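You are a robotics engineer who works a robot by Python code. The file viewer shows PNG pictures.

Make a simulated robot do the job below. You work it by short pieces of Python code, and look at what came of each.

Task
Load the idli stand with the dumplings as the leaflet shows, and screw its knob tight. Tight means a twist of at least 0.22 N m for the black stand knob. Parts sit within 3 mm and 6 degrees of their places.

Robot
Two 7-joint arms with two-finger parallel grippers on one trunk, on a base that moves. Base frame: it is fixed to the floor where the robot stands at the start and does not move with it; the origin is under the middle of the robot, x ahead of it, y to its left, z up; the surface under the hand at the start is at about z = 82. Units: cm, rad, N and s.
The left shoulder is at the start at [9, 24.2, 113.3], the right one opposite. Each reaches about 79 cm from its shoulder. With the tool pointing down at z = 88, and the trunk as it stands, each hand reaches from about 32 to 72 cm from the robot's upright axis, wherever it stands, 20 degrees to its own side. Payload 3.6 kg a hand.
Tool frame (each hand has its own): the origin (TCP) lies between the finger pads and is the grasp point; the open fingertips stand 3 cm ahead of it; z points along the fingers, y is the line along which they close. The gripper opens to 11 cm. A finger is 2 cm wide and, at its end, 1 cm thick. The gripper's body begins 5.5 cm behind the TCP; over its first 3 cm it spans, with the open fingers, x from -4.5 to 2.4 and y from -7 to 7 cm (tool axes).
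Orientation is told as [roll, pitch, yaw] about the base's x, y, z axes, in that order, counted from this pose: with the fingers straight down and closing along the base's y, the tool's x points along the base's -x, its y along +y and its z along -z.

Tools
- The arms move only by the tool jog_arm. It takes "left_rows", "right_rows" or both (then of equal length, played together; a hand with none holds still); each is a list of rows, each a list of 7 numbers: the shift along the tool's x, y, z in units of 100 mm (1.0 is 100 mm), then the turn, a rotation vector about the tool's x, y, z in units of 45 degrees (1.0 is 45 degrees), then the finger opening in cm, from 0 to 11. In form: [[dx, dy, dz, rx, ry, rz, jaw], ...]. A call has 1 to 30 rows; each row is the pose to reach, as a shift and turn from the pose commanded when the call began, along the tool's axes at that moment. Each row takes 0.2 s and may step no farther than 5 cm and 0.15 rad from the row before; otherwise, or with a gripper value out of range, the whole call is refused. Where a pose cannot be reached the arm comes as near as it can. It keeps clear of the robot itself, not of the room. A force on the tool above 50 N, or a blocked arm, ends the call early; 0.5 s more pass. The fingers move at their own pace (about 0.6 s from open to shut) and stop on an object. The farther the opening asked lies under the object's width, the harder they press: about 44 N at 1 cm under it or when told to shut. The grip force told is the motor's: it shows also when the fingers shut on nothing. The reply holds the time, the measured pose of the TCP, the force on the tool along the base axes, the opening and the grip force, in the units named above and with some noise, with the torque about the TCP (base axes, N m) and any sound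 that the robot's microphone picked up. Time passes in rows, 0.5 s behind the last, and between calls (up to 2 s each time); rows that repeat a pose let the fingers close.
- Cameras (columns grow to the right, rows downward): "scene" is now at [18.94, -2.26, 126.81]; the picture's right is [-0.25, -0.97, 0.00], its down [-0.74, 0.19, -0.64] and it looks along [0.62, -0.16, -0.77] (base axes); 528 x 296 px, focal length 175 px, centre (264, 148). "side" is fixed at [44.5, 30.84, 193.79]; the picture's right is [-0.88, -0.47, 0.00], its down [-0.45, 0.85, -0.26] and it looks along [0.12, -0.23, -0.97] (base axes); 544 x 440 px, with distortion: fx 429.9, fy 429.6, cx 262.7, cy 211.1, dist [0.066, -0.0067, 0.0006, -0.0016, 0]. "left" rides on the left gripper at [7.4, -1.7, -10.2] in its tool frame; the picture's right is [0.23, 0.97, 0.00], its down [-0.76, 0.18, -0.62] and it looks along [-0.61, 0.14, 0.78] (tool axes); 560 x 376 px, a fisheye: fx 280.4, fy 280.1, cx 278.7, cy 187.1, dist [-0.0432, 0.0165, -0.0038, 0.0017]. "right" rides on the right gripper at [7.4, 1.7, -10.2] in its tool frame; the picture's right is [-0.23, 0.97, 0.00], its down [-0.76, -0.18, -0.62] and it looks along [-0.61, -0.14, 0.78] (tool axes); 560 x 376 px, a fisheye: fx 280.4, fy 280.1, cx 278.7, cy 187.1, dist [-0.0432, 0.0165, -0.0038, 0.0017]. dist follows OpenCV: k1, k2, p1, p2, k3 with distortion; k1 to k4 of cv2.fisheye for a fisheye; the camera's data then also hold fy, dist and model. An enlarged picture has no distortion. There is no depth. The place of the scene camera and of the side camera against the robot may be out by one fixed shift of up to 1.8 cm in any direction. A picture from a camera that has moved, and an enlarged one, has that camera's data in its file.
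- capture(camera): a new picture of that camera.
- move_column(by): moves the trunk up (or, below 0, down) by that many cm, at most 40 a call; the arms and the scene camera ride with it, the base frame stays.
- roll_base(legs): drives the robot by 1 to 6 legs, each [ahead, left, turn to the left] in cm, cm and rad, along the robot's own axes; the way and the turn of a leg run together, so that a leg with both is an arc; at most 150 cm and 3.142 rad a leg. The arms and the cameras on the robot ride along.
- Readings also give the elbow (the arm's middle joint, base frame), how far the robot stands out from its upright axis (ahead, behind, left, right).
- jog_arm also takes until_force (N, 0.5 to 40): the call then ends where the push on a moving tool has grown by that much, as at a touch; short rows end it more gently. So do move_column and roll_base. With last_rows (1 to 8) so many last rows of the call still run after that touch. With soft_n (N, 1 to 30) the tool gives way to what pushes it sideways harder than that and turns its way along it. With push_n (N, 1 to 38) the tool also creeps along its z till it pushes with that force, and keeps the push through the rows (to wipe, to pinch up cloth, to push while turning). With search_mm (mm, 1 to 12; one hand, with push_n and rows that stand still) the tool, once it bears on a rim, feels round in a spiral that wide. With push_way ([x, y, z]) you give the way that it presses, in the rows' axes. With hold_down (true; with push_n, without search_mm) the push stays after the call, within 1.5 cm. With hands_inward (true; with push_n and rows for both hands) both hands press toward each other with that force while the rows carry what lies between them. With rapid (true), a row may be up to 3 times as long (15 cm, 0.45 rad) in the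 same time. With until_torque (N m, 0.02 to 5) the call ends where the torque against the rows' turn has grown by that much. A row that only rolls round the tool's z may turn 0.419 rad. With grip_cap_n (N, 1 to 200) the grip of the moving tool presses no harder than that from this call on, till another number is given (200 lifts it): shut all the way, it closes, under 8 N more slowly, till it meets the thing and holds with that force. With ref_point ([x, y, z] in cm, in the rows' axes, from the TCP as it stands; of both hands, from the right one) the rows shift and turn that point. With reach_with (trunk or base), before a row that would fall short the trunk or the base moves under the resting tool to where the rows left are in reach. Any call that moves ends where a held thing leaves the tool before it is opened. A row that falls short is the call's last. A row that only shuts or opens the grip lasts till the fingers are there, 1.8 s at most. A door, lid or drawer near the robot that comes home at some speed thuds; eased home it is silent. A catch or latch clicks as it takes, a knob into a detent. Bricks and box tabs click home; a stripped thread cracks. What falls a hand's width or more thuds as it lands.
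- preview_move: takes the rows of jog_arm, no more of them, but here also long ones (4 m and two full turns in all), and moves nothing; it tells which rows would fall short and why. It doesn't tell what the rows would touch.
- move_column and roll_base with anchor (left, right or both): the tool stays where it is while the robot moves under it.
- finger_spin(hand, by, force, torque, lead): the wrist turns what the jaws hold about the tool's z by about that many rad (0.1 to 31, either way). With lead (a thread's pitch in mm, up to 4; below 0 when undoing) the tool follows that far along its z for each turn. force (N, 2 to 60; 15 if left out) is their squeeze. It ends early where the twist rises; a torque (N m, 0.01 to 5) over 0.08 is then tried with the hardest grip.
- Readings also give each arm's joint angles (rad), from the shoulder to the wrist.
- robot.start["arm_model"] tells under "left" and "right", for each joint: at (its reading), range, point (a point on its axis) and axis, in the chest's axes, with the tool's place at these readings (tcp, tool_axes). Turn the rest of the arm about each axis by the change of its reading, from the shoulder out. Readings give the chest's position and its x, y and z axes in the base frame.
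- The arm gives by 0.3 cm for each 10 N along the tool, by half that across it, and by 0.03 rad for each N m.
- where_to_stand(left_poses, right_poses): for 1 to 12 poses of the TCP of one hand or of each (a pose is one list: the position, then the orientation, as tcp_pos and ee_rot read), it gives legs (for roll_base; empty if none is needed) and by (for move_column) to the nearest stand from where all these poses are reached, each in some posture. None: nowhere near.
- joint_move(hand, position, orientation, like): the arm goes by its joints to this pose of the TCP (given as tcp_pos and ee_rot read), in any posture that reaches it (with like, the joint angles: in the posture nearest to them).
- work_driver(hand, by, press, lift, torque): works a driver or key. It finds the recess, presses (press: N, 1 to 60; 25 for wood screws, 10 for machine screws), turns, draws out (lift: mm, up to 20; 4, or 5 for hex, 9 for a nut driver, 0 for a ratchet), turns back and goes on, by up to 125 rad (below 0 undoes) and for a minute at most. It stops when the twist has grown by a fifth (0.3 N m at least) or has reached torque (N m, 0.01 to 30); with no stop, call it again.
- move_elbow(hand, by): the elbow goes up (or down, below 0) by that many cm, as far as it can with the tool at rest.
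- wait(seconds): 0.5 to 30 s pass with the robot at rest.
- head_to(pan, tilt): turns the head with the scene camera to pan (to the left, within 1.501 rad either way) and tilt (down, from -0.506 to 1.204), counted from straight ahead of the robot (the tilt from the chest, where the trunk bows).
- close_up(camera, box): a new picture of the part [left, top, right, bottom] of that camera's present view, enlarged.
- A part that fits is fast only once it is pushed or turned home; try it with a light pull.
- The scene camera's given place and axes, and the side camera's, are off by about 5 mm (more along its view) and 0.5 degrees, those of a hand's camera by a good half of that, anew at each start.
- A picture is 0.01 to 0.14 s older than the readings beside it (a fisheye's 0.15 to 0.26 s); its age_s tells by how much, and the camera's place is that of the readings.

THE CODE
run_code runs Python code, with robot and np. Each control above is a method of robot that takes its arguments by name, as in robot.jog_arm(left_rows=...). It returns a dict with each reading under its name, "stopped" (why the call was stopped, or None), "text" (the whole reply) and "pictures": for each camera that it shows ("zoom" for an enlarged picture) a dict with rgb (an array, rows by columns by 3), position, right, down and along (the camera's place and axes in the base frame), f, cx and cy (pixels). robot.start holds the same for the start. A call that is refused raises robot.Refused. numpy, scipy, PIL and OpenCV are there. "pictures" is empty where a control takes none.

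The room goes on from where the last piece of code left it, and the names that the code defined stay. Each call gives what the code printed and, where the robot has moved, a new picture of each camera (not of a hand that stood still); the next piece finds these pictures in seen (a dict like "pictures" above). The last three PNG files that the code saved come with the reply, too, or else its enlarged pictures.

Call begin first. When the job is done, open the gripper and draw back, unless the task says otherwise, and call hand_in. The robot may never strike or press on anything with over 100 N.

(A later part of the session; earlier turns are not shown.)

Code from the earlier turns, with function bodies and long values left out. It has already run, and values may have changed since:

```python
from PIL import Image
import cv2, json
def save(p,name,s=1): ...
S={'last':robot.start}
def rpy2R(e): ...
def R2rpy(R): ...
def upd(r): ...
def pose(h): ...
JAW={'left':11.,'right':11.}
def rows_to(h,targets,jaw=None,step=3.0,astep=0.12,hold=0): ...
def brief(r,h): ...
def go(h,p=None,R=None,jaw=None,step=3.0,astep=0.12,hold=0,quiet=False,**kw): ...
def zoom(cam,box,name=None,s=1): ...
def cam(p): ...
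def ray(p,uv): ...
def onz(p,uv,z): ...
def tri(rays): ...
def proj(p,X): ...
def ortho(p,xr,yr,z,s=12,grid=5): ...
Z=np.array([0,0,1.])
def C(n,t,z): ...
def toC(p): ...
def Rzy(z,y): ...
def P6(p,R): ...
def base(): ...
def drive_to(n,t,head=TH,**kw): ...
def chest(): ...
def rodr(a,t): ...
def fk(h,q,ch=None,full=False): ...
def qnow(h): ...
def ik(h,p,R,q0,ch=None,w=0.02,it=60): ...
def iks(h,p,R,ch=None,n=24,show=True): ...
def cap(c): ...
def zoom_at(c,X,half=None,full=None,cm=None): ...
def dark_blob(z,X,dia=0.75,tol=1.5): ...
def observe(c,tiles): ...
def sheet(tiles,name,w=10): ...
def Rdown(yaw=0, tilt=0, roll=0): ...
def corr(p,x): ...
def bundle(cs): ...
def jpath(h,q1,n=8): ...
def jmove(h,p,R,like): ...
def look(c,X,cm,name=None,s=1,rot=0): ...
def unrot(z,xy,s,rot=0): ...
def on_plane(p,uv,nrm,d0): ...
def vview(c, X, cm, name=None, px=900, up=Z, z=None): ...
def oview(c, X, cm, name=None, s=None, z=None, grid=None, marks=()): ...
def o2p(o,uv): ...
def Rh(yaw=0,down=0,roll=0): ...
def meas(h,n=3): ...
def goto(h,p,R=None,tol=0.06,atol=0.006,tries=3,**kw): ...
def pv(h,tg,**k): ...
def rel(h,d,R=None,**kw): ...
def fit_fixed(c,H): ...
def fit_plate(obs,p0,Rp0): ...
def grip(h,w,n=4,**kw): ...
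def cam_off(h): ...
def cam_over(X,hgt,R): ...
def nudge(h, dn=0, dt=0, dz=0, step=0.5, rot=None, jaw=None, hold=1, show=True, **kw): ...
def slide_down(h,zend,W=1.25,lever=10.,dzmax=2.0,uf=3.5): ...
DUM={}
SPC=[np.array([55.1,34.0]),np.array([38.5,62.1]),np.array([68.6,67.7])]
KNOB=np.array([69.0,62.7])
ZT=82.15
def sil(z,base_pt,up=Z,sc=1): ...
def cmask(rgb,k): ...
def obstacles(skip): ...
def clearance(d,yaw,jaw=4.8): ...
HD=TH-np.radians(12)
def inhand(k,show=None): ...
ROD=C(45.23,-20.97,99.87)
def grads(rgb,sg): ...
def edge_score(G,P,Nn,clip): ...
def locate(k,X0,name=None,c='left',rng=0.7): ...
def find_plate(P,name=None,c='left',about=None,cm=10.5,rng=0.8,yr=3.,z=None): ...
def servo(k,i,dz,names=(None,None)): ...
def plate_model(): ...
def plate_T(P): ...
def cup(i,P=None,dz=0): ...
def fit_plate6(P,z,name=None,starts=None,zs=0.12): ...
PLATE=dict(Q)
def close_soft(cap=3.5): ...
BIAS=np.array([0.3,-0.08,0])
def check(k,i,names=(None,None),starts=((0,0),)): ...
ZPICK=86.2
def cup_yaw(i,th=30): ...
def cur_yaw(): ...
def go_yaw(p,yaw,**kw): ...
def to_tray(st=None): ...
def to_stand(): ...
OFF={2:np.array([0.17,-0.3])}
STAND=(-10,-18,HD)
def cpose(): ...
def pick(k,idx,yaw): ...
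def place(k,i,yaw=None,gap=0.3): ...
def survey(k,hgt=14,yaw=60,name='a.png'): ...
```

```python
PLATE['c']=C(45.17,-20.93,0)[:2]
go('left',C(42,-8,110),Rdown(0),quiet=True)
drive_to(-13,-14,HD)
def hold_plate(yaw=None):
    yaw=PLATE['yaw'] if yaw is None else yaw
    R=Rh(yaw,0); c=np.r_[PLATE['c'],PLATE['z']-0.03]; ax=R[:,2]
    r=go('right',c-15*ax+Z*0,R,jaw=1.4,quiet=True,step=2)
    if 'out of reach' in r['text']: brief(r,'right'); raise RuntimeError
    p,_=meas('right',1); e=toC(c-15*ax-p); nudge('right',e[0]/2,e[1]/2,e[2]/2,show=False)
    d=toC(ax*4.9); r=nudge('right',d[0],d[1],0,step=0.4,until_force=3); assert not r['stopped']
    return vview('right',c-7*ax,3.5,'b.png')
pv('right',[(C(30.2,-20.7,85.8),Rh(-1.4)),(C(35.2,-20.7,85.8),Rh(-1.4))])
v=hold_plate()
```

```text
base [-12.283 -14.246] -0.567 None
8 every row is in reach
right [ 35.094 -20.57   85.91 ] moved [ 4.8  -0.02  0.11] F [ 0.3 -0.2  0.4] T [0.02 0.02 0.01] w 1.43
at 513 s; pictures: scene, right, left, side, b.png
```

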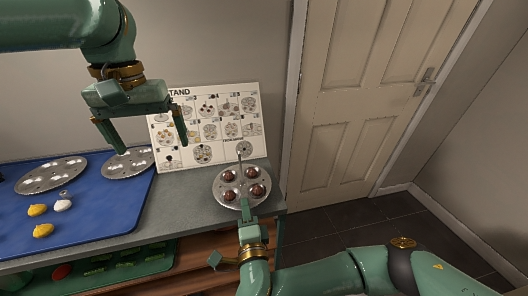

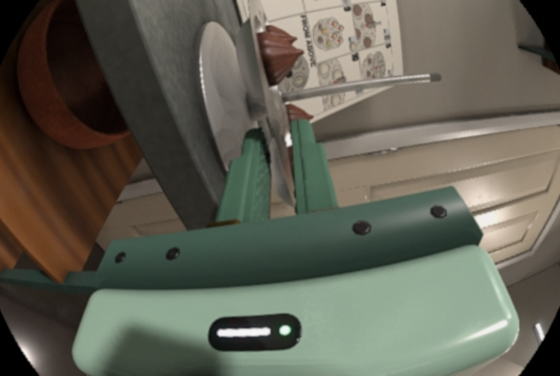

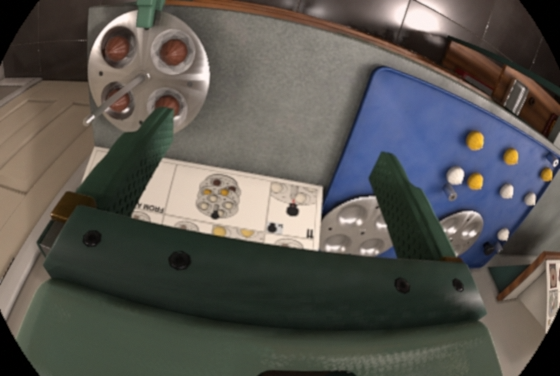

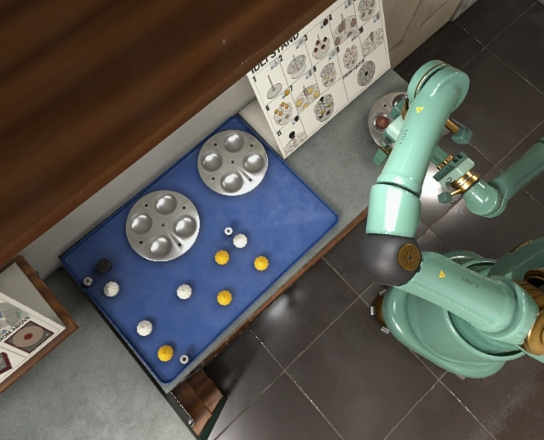

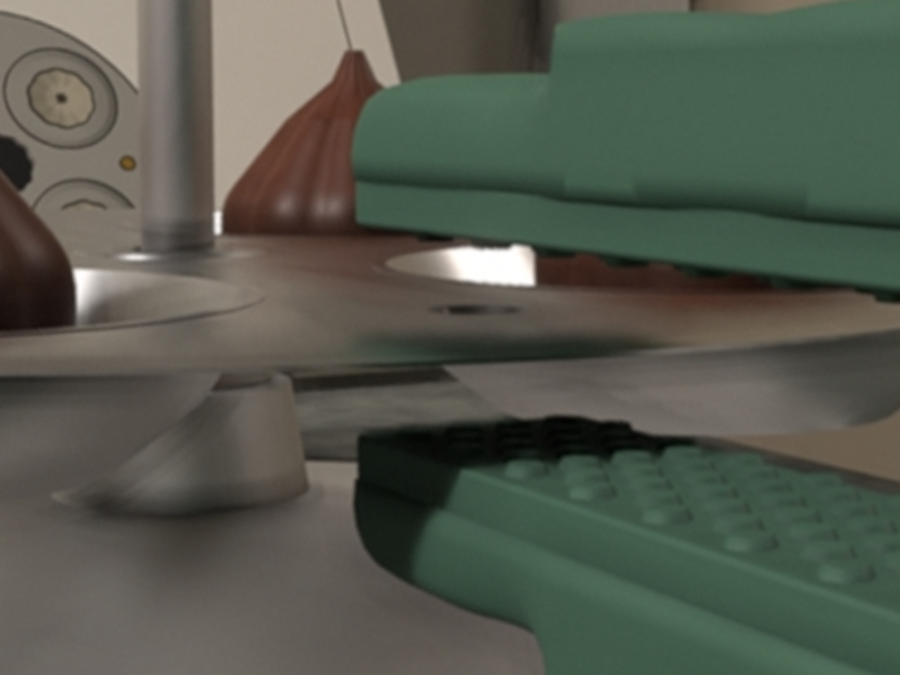

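```python
grip('right',0.7,3); grip('right',0,6,grip_cap_n=15)
def push_setup(k,i,yaw,jaw=0):
    u=-OFF[i]/np.linalg.norm(OFF[i]); U=C(u[0],u[1],0); X=cup(i)+C(*OFF[i],0); tp=X-U*(1.8+1.0+0.6)
    R=Rdown(yaw); print('rod in tool',R.T@(np.r_[ROD[:2],tp[2]]-tp),'u in tool',R.T@U)
    upd(robot.jog_arm(left_rows=[[0,0,0,0,0,0,0.]]*5,grip_cap_n=10)); JAW['left']=0
    go_yaw(np.r_[tp[:2],108],yaw); r=go('left',np.r_[tp[:2],PLATE['z']+3.0+0.8],R,step=1,until_force=3,quiet=True); assert not r['stopped']
    p=(cpose()[0]+pose('left')[0])/2; nudge('left',0,0,PLATE['z']+3.0+0.35-p[2],step=0.1,until_force=3); return U
U=push_setup('brown',2,-65)
Q,X=check('brown',2,('a.png',None)); p,R=cpose(); print('dumpling in tool',R.T@(X-p))
```

```text
right pos [26.21, -31.17, 85.87] rot [1.572, 0.002, -1.929] F [0.7, 0.6, 0.6] T [-0.03, -0.02, 0.03] w 0.61 gf 0.0 stop None
    right joints allow a turn about the tool's z of: [5.411, -1.745]
right pos [26.21, -31.04, 85.9] rot [1.57, 0.001, -1.933] F [0.2, 0.4, 0.7] T [0.08, 0.2, 0.0] w 0.27 gf 14.0 stop None
    right joints allow a turn about the tool's z of: [5.411, -1.745]
rod in tool [5.572 5.448 0.   ] u in tool [1.    0.003 0.   ]
left [ 42.722 -28.607  89.02 ] moved [ 0.04 -0.02 -0.76] F [-0.2 -0.3  0.6] T [0.01 0.   0.  ] w 0.01  
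plate [ 45.05 -20.75  85.82] tilt -0.3 0.1 yaw -1.45 score 0.76
located brown [ 41.055 -25.006  84.601] score 0.71
  RESULT cup 2 off [ 0.14 -0.33]
dumpling in tool [3.875 0.025 4.489]
at 535 s; pictures: scene, right, left, side, a.png
```

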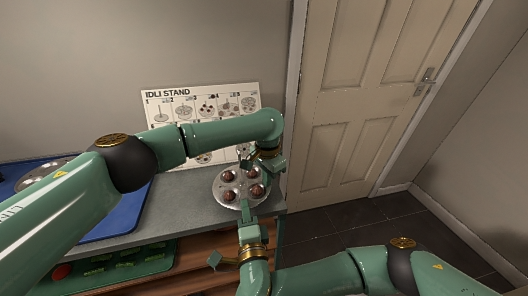

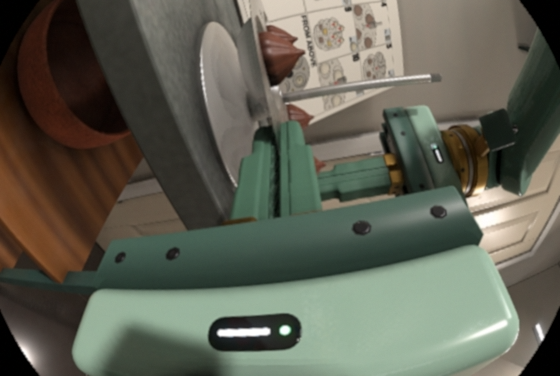

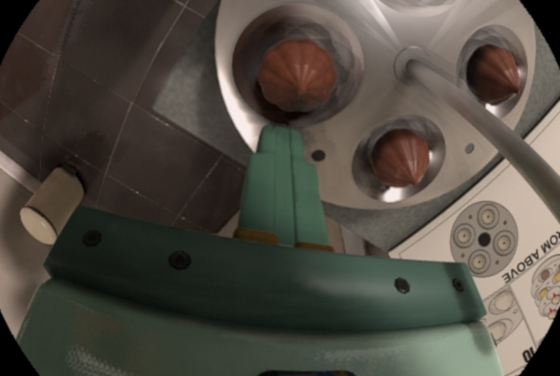

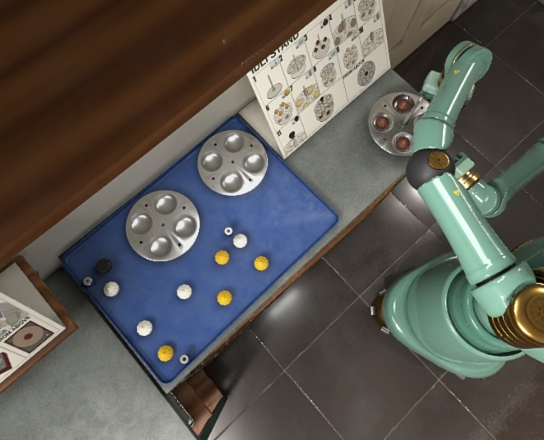

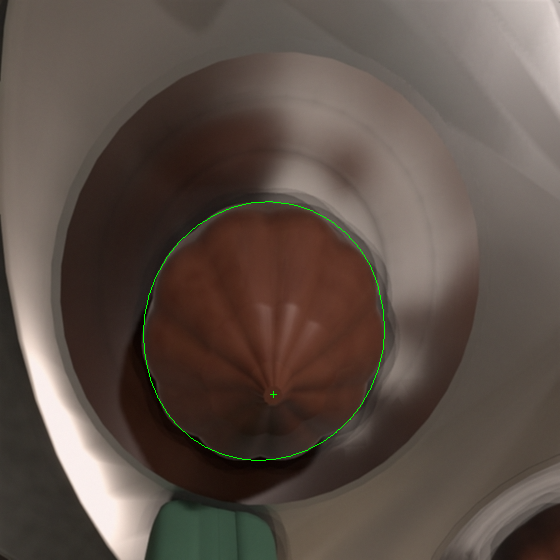

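```python
def push_loop(k,i,U,first,maxn=8):
    u=toC(U)[:2]; d=first
    for n in range(maxn):
        r=nudge('left',u[0]*d,u[1]*d,0,step=0.06,until_force=3,show=False); assert not r['stopped']
        Q,X=check(k,i,('a.png',None)); OFF[i]=toC(X-cup(i,Q,-1.25))[:2]; rem=-OFF[i]@u
        if rem<0.06: break
        d=min(0.25,rem*0.8)
    nudge('left',-u[0]*0.5,-u[1]*0.5,0.1,step=0.1,show=False); nudge('left',0,0,3.5,step=0.5,show=False)
push_loop('brown',2,U,0.7)
```

```text
plate [ 45.05 -20.89  85.87] tilt -0.1 -0.2 yaw -1.51 score 0.79
located brown [ 41.061 -25.16   84.611] score 0.74
  RESULT cup 2 off [ 0.14 -0.34]
plate [ 45.09 -20.96  85.87] tilt 0.1 -0.2 yaw -1.63 score 0.77
located brown [ 41.074 -25.213  84.601] score 0.68
  RESULT cup 2 off [ 0.13 -0.34]
plate [ 45.09 -20.81  85.71] tilt -0.2 0.1 yaw -1.47 score 0.75
located brown [ 41.001 -24.911  84.479] score 0.64
  RESULT cup 2 off [ 0.04 -0.17]
plate [ 45.23 -20.85  85.77] tilt -0.2 -0.1 yaw -1.53 score 0.76
located brown [ 41.137 -24.919  84.526] score 0.64
  RESULT cup 2 off [ 0.05 -0.14]
plate [ 45.06 -20.78  85.78] tilt -0.3 0.2 yaw -1.32 score 0.62
located brown [ 40.944 -24.694  84.568] score 0.68
  RESULT cup 2 off [0.01 0.03]
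at 549 s; pictures: scene, left, side, a.png
```

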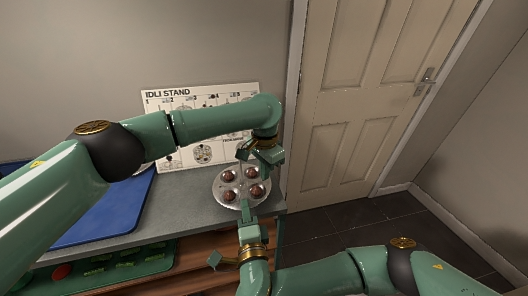

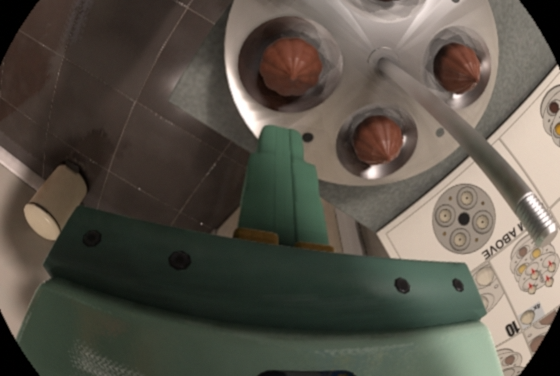

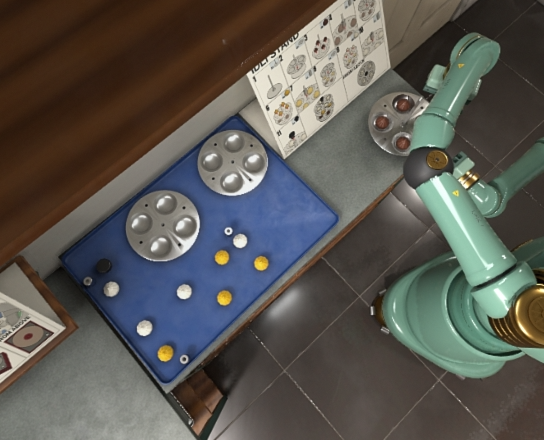

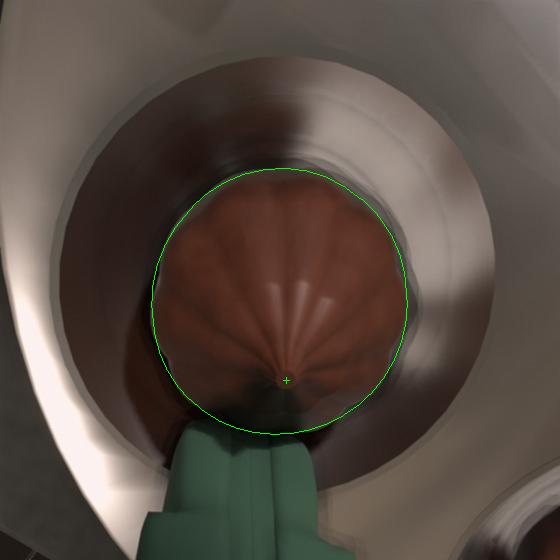

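```python
nudge('right',0,-10.1*np.radians(1.4),0,rot=[0,0,1.4],step=0.03)
grip('right',1.3,6); nudge('right',-5,0,0,step=0.5,until_force=4)
PLATE['yaw']=0; Q=survey('brown')
```

```text
right [ 35.138 -20.904  85.95 ] moved [ 0.07 -0.46  0.06] F [-1.6  0.7  0.6] T [0.03 0.16 0.02] w 0.27  
right pos [26.16, -31.41, 85.92] rot [1.575, -0.005, -1.909] F [-0.7, 0.4, -1.8] T [-0.02, 0.02, 0.02] w 1.28 gf 0.1 stop None
    right joints allow a turn about the tool's z of: [5.411, -1.571]
right [ 30.093 -20.864  85.91 ] moved [-5.09 -0.05 -0.01] F [0.1 0.3 0.3] T [-0.02  0.    0.01] w 1.28  
plate [ 45.13 -21.03  85.82] tilt 0.9 0.2 yaw -0.36 score 0.89
located brown [ 49.142 -17.013  84.623] score 0.79
located brown [ 41.174 -16.816  84.646] score 0.86
located brown [ 41.12  -25.033  84.517] score 0.67
located brown [ 49.046 -24.98   84.494] score 0.71
{0: (array([-0.04, -0.01]), 0.04), 1: (array([0.05, 0.14]), 0.15), 2: (array([ 0.05, -0.02]), 0.05), 3: (array([-0.09,  0.09]), 0.12)}
at 564 s; pictures: scene, right, left, side, a.png
```

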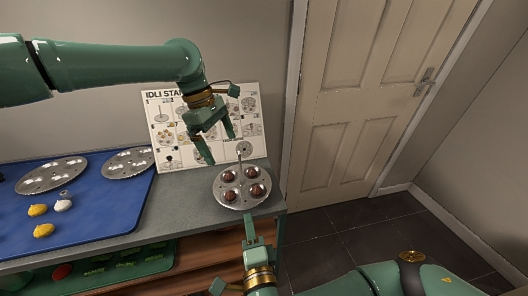

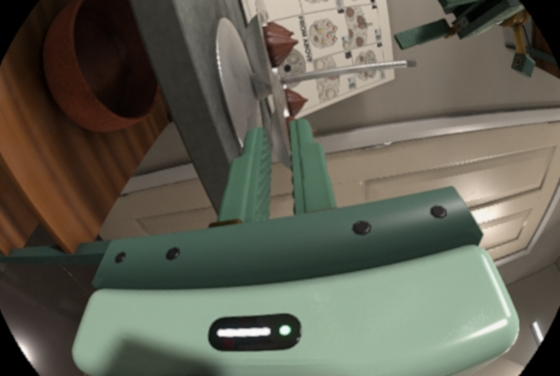

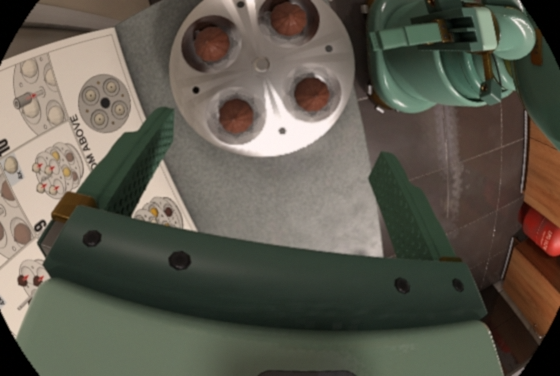

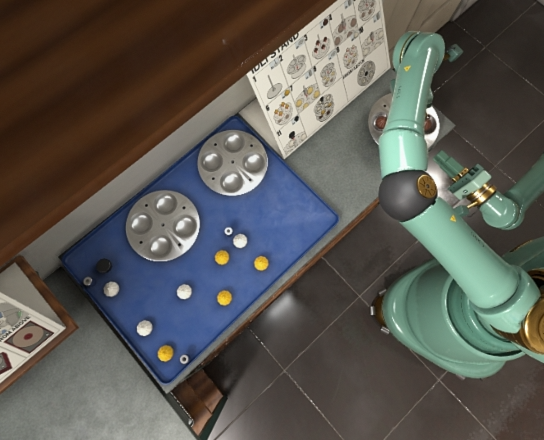

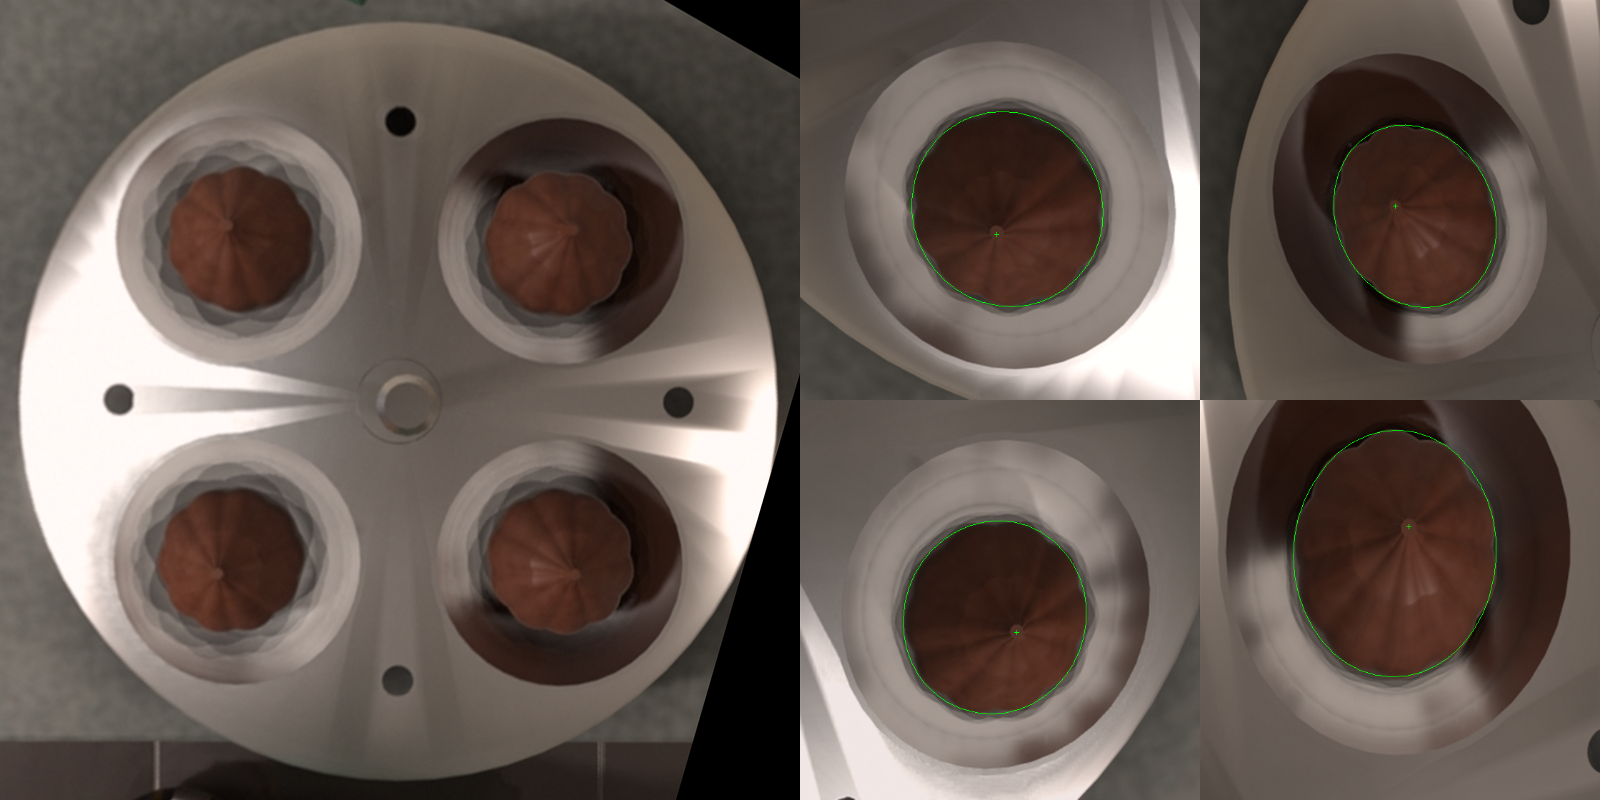

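```python
PLATE['yaw']=-0.36; YAW1=-0.36; PLATE1=dict(PLATE)
to_tray((-5,42,HD))
tiles=[]
go_yaw(C(48,50,100),-180,jaw=11); go('left',C(48,48,97),Rdown(-180,45),quiet=True); upd(robot.wait(seconds=0.7))
VS=[]
for q in SPC+[KNOB]:
    v=vview('left',C(q[0],q[1],83.7),3.2,px=480); VS.append(v); tiles.append(np.zeros((360,480,3),'uint8') if v is None else v['rgb'])
for q in SPC+[KNOB]:
    v=vview('scene',C(q[0],q[1],83.7),3.2,px=480); VS.append(v); tiles.append(np.zeros((360,480,3),'uint8') if v is None else v['rgb'])
sheet(tiles,'a.png',4)
```

```text
base [-4.989 42.51 ] -0.567 None
not in view left
not in view left
at 581 s; pictures: scene, right, left, side, a.png
```

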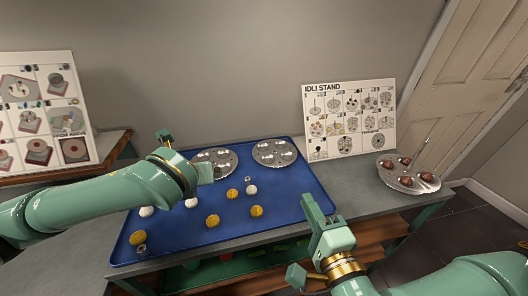

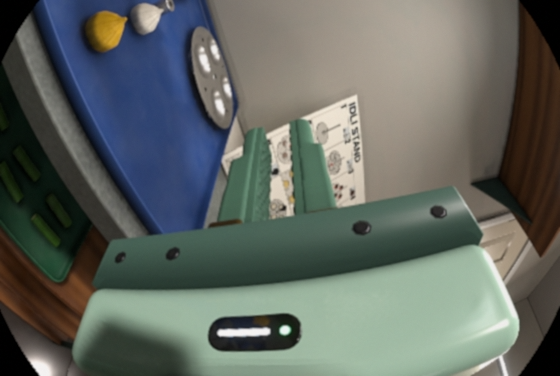

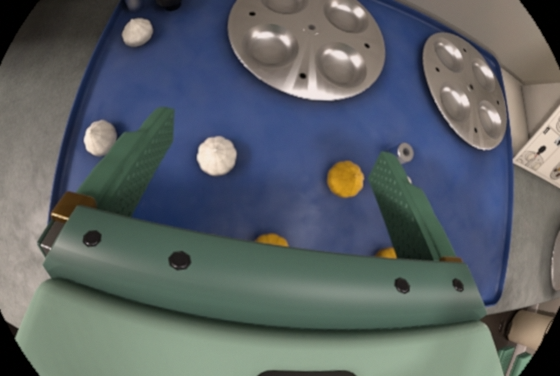

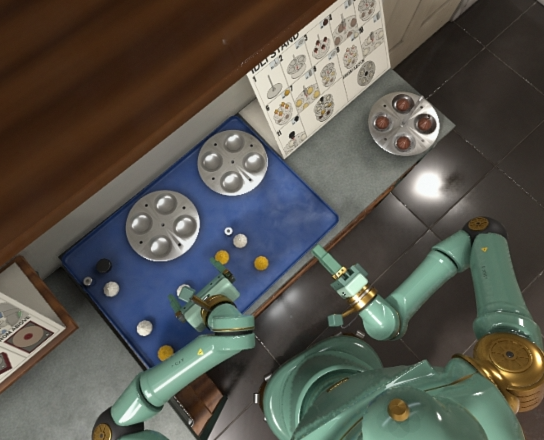

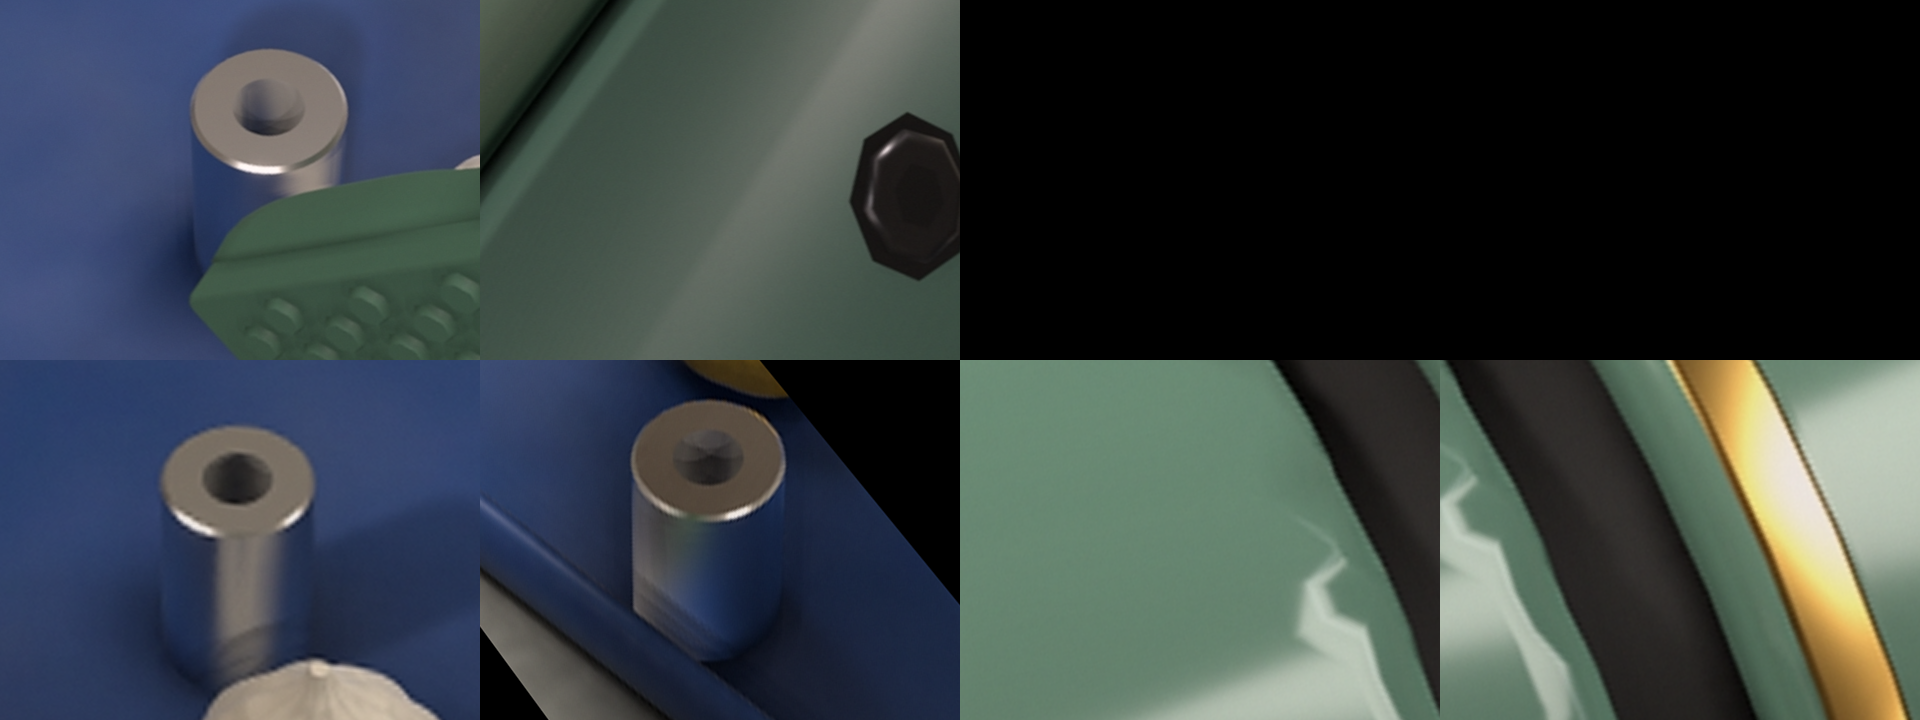

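```python
go('left',C(53,62,93),Rdown(-180,55),quiet=True); upd(robot.wait(seconds=0.7))
tiles=[]
for q in (SPC[2],KNOB):
    v=vview('left',C(q[0],q[1],83.7),3.2,px=640); VS.append(v); tiles.append(np.zeros((480,640,3),'uint8') if v is None else v['rgb'])
print(toC(v['position']))
sheet(tiles,'a.png',2)
go('left',C(50,45,98),Rdown(-180,35),quiet=True)
RS=Rdown(-180,35); G=C(55.1,33.8,ZT+2.0)
go('left',G-2*RS[:,2]+Z*4.5,RS,jaw=5); upd(robot.wait(seconds=0.7))
o=oview('left',C(55.1,33.8,ZT+3.1),3,'b.png',grid=1); print(toC(o['cam']['position']))
```

```text
[ 49.646  63.828 104.045]
left pos [62.1, 13.76, 90.38] rot [0.001, 0.608, 2.798] F [0.0, -0.1, 0.0] T [0.0, 0.06, 0.01] w 8.56 gf 0.0 stop None
    left joints allow a turn about the tool's z of: [1.92, -4.189]
[ 54.36   35.58  102.076]
at 588 s; pictures: scene, left, side, a.png, b.png
```

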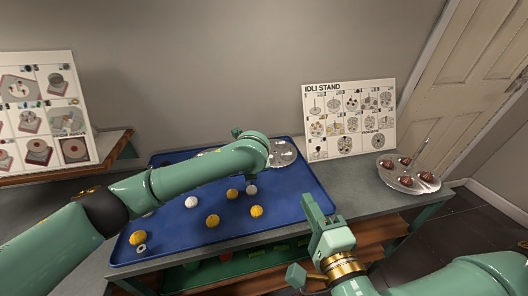

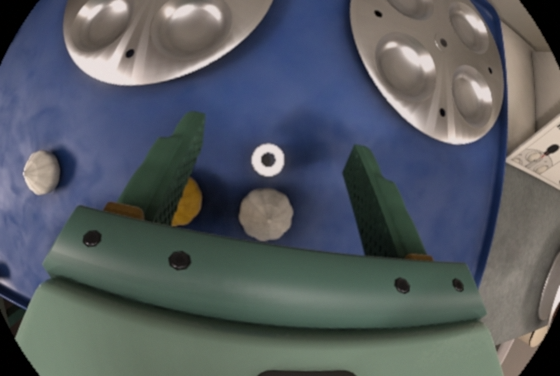

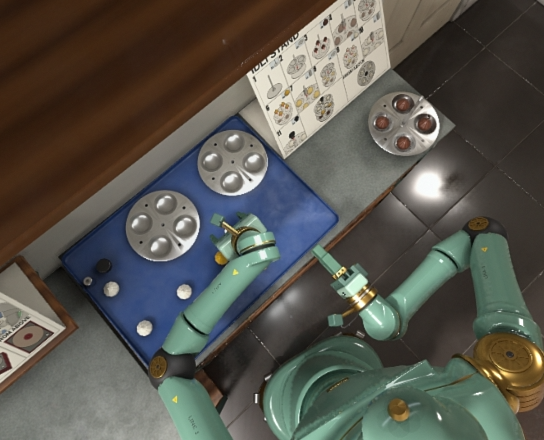

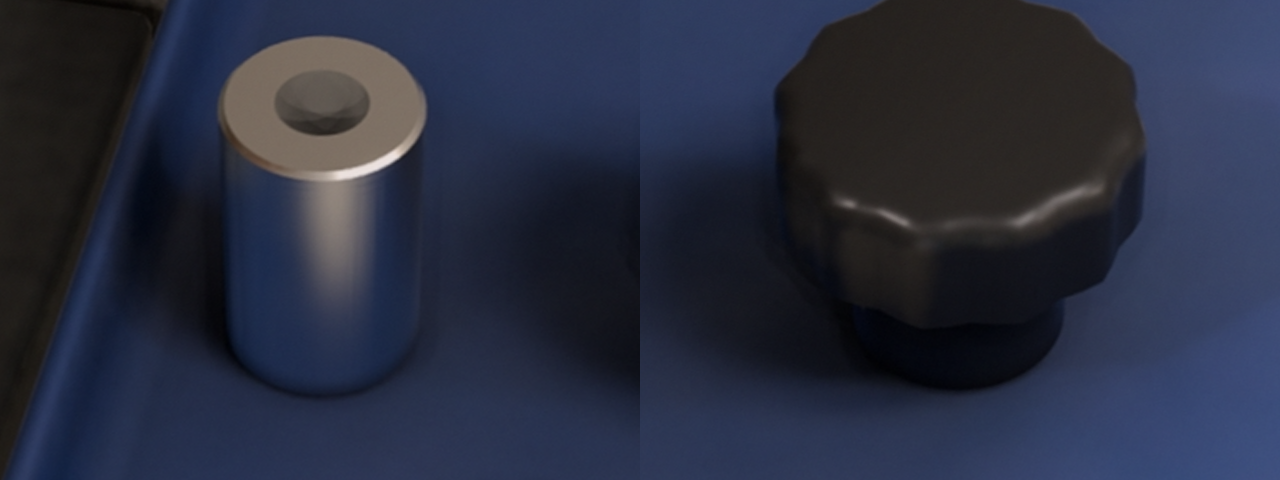

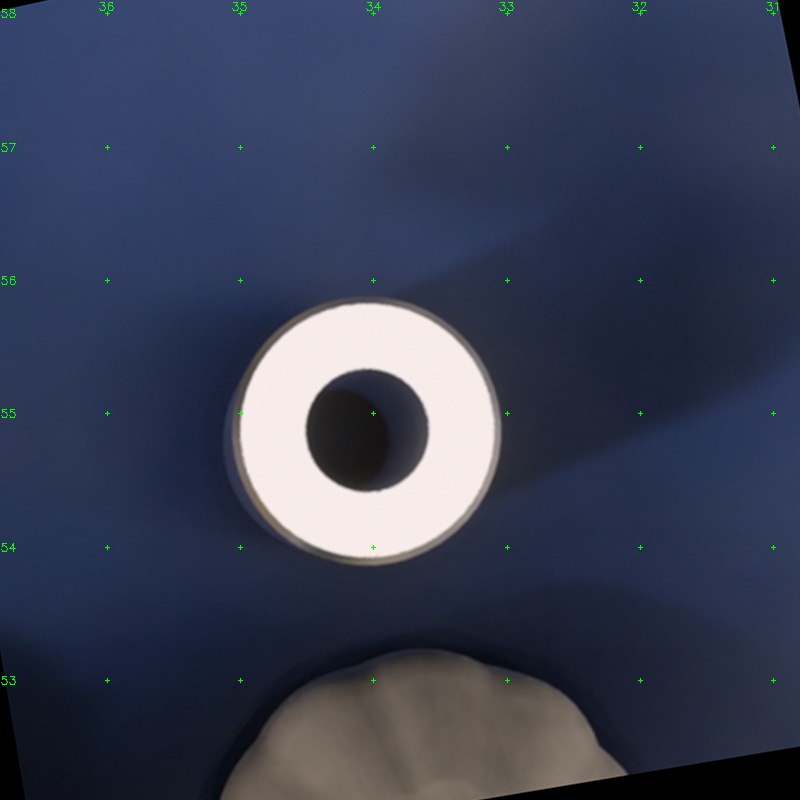

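```python
def pick_spacer(Xtop,RS,hg=2.0):
    pc,R=cpose(); G=np.r_[Xtop[:2],ZT+hg]; tp=G-2*R[:,2]-R@(BIAS*0.3); e=toC(tp-pc)
    upd(robot.jog_arm(left_rows=[[0,0,0,0,0,0,3.2]]*5,grip_cap_n=15)); JAW['left']=3.2
    nudge('left',e[0],e[1],0,hold=3); print('w',S['last']['left_grip_width'])
    e2=(e[2]+toC(tp-pose('left')[0])[2])/2
    r=nudge('left',0,0,e2,step=0.3,until_force=3); assert not r['stopped']
    grip('left',0,8,grip_cap_n=15); upd(robot.wait(seconds=0.5)); brief(S['last'],'left'); assert 1.7<S['last']['left_grip_width']<2.2
    S['G']=G; pc,R=cpose(); S['top_t']=R.T@(np.r_[Xtop[:2],ZT+3.15]-pc)
    nudge('left',0,0,3,step=0.5,show=False); nudge('left',0,0,14,step=2)
pick_spacer(o2p(o,(368,430)),RS); SPC[0]=np.array([-100.,-100.])
pc,R=cpose(); Xt=pc+R@S['top_t']; o=oview('left',Xt,2,'a.png'); vview('scene',Xt-Z*1.5,3.5,'b.png');
for yw in(-180,-200,-225): iks('left',ROD+Z*4+C(0,60,0),Rdown(yw,35),n=1)
```

```text
left [53.482 33.884 90.26 ] moved [-0.36  0.09 -0.13] F [ 0.1  0.8 -0.5] T [ 0.02  0.03 -0.01] w 3.17  
w 3.17
left [53.391 34.021 85.78 ] moved [-0.09  0.14 -4.48] F [ 0.7  0.  -0.5] T [ 0.03  0.01 -0.01] w 3.17  
left pos [61.73, 14.13, 85.79] rot [-0.001, 0.604, 2.798] F [0.7, 0.5, 0.2] T [-0.01, 0.01, -0.02] w 1.92 gf 12.8 stop None
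    left joints allow a turn about the tool's z of: [2.094, -3.84]
left pos [61.72, 14.13, 85.79] rot [-0.001, 0.604, 2.798] F [0.4, -0.1, 0.0] T [0.0, 0.01, -0.01] w 1.92 gf 12.7 stop None
left [ 53.323  34.124 102.77 ] moved [-0.25  0.17 13.77] F [-0.7 -0.1 -0.7] T [ 0.01 -0.01  0.01] w 1.92  
  q [ 2.056  0.416 -1.689  2.051  1.873 -1.978 -0.64 ] margin 0.46 elbow [ 39.  67. 122.] wrist [ 34.  39. 119.]
  q [ 1.859  0.547 -1.483  2.132  1.725 -1.913 -1.079] margin 0.38 elbow [ 39.  71. 117.] wrist [ 35.  43. 119.]
  q [ 1.564  0.63  -1.153  2.141  1.699 -1.832 -1.712] margin 0.37 elbow [ 38.  74. 110.] wrist [ 38.  47. 119.]
at 603 s; pictures: scene, left, side, a.png, b.png
```

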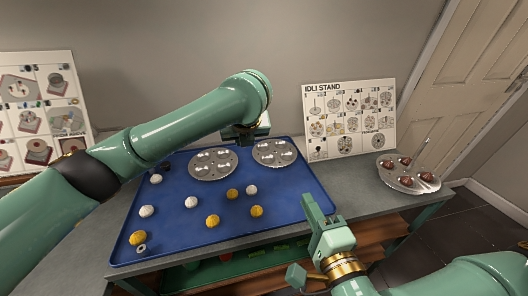

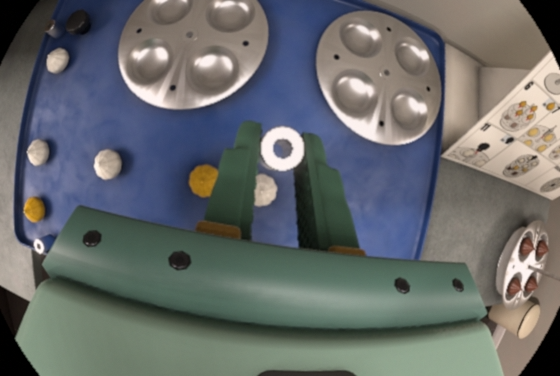

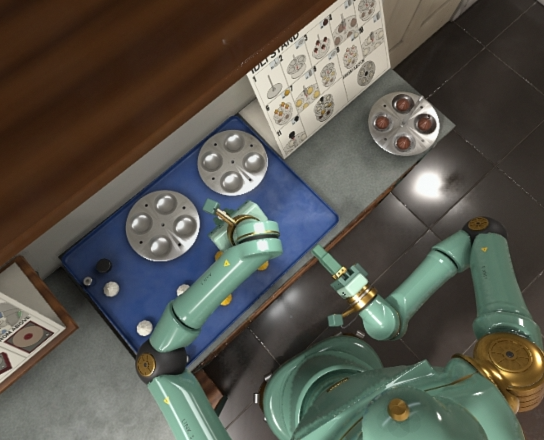

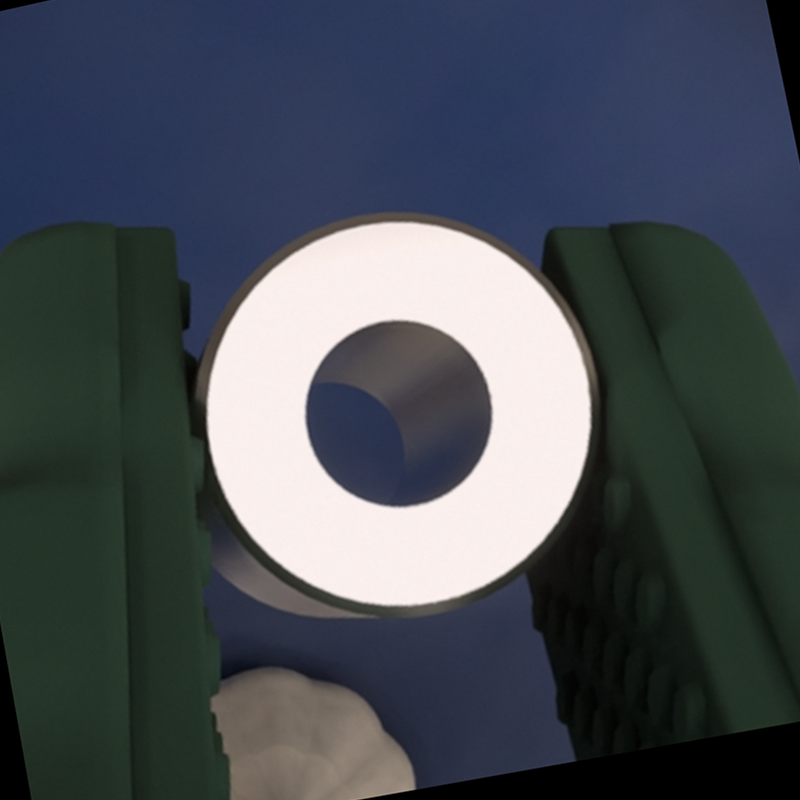

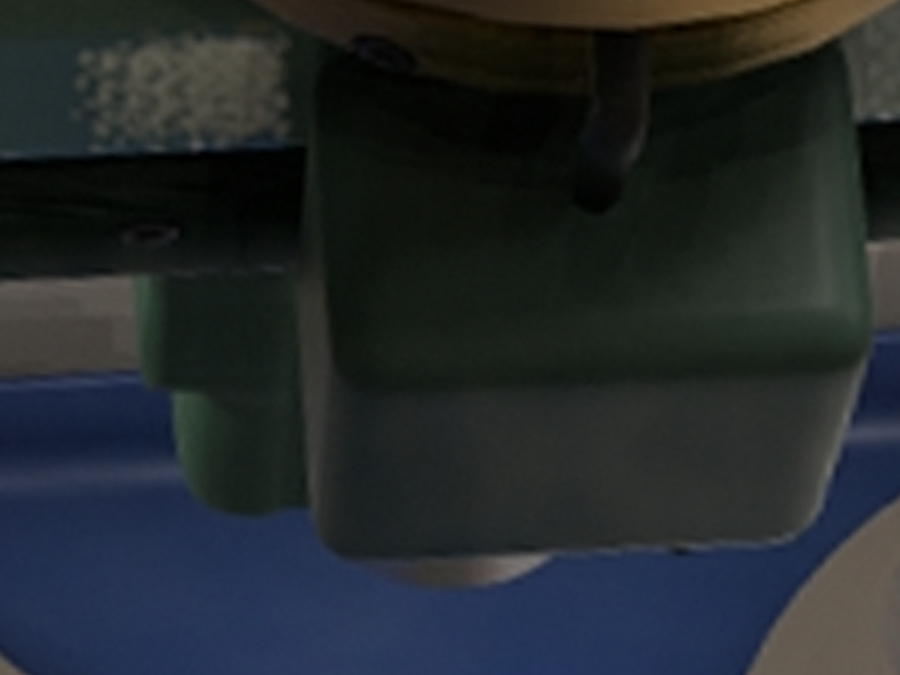

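```python
def spacer_axis(o,top,bot,L=3.2):
    Xt=o2p(o,top); Xb=onz(o['cam'],proj(o['cam'],o2p(o,bot))[0],Xt[2]-L); print('bottom - top',toC(Xb-Xt)); return Xt,Xb
Xt,Xb=spacer_axis(o,(399,413),(330,456)); S['top_t']=R.T@(Xt-pc); S['bot_t']=R.T@(Xb-pc); print(S['top_t'],S['bot_t'])
go('left',C(45,50,110),RS,quiet=True)
drive_to(-13,-13,HD); upd(robot.head_to(pan=0.0,tilt=0.65))
ROD=C(45.17,-20.98,99.87)
RS2=Rdown(-205,35)
go('left',ROD+Z*6-RS2@S['bot_t'],RS2); go('right',C(27,-27,98.8),Rh(0,0))
go('left',ROD+Z*1.2-RS2@S['bot_t'],RS2,step=1,until_force=3); upd(robot.wait(seconds=0.7))
def spacer_views():
    pc,R=cpose(); o=oview('left',pc+R@S['top_t'],1.3,'a.png',marks=()); v=vview('right',ROD+Z*1.2,3,'b.png'); return o,v
o,v=spacer_views()
```

```text
bottom - top [-0.016  0.008 -3.2  ]
[ 0.958 -0.028  1.33 ] [-0.872 -0.035  3.955]
base [-13.049 -11.706] -0.578 None
left pos [34.21, -33.6, 109.41] rot [-0.007, 0.609, 2.362] F [0.2, -0.1, -0.3] T [-0.02, 0.02, 0.04] w 1.92 gf 12.9 stop None
    left joints allow a turn about the tool's z of: [1.745, -4.363]
right pos [16.45, -34.6, 98.66] rot [1.57, 0.004, -1.917] F [0.6, -0.1, 0.1] T [0.03, -0.01, 0.03] w 1.28 gf 0.0 stop None
    right joints allow a turn about the tool's z of: [3.665, -1.745]
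left pos [34.57, -33.95, 104.97] rot [0.006, 0.613, 2.367] F [0.3, -0.9, -0.9] T [0.03, 0.01, 0.01] w 1.92 gf 12.4 stop None
    left joints allow a turn about the tool's z of: [1.571, -4.363]
at 615 s; pictures: scene, right, left, side, a.png, b.png
```

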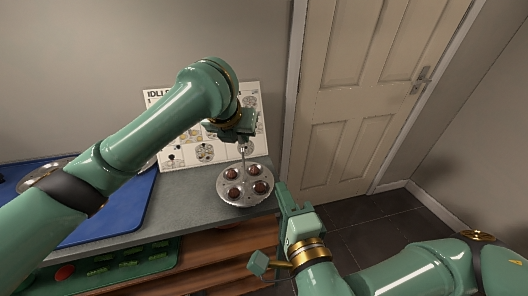

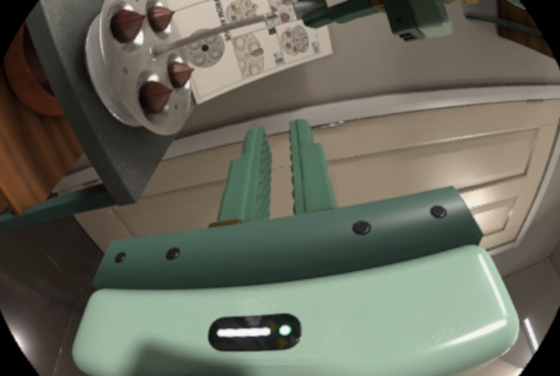

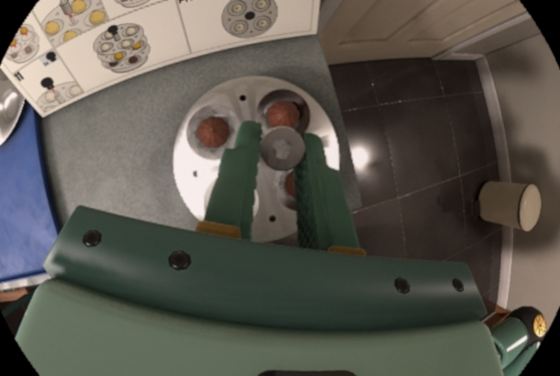

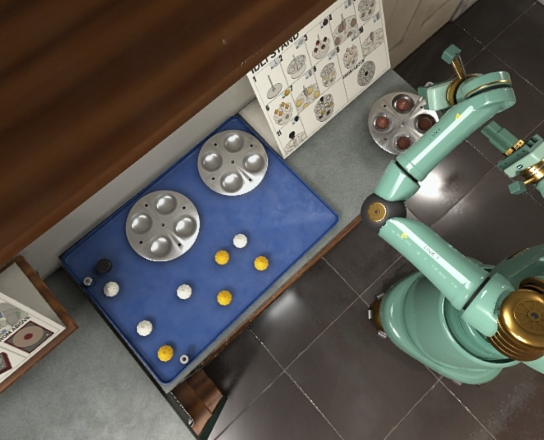

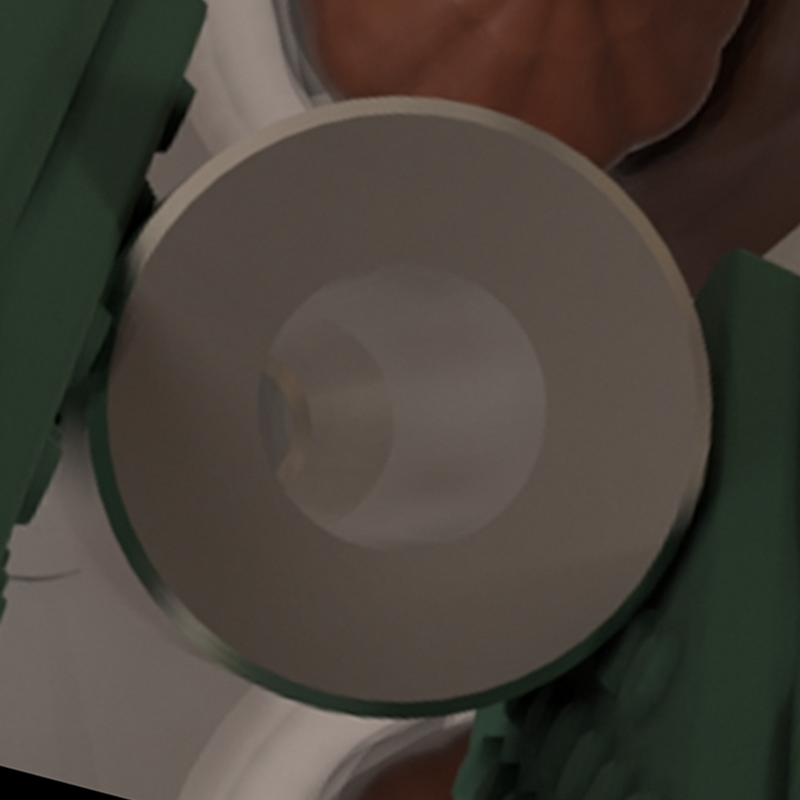

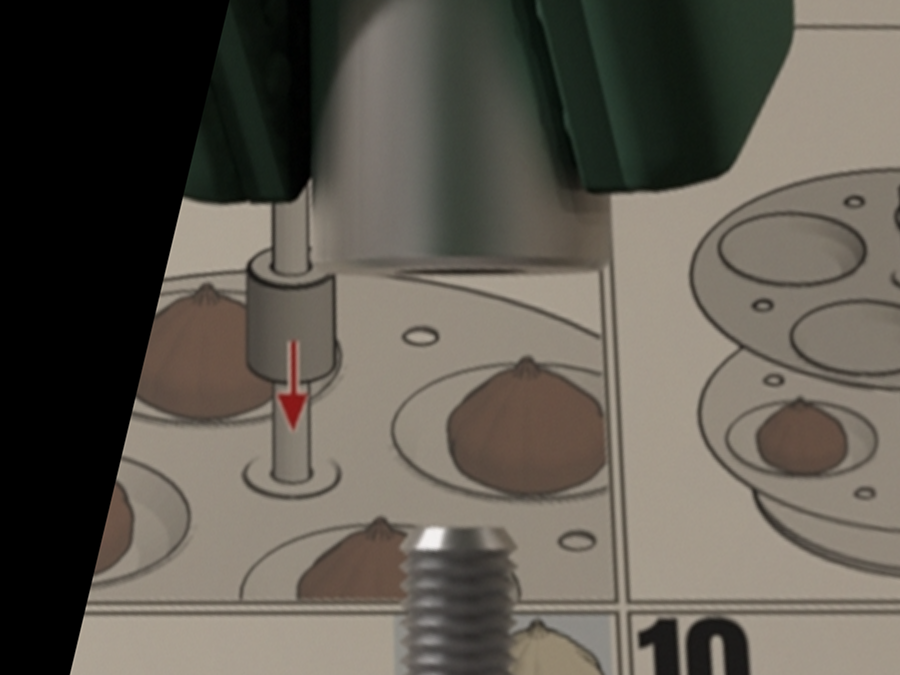

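```python
nudge('left',0.03,0.03,-1.4,step=0.2,until_force=3); upd(robot.wait(seconds=0.7)); o,v=spacer_views()
```

```text
left [ 43.761 -20.466 103.84 ] moved [-0.19 -0.06 -1.14] F [ 0.3 -0.2 -0.4] T [-0.01  0.01  0.02] w 1.92
at 618 s; pictures: scene, left, side, a.png, b.png
```

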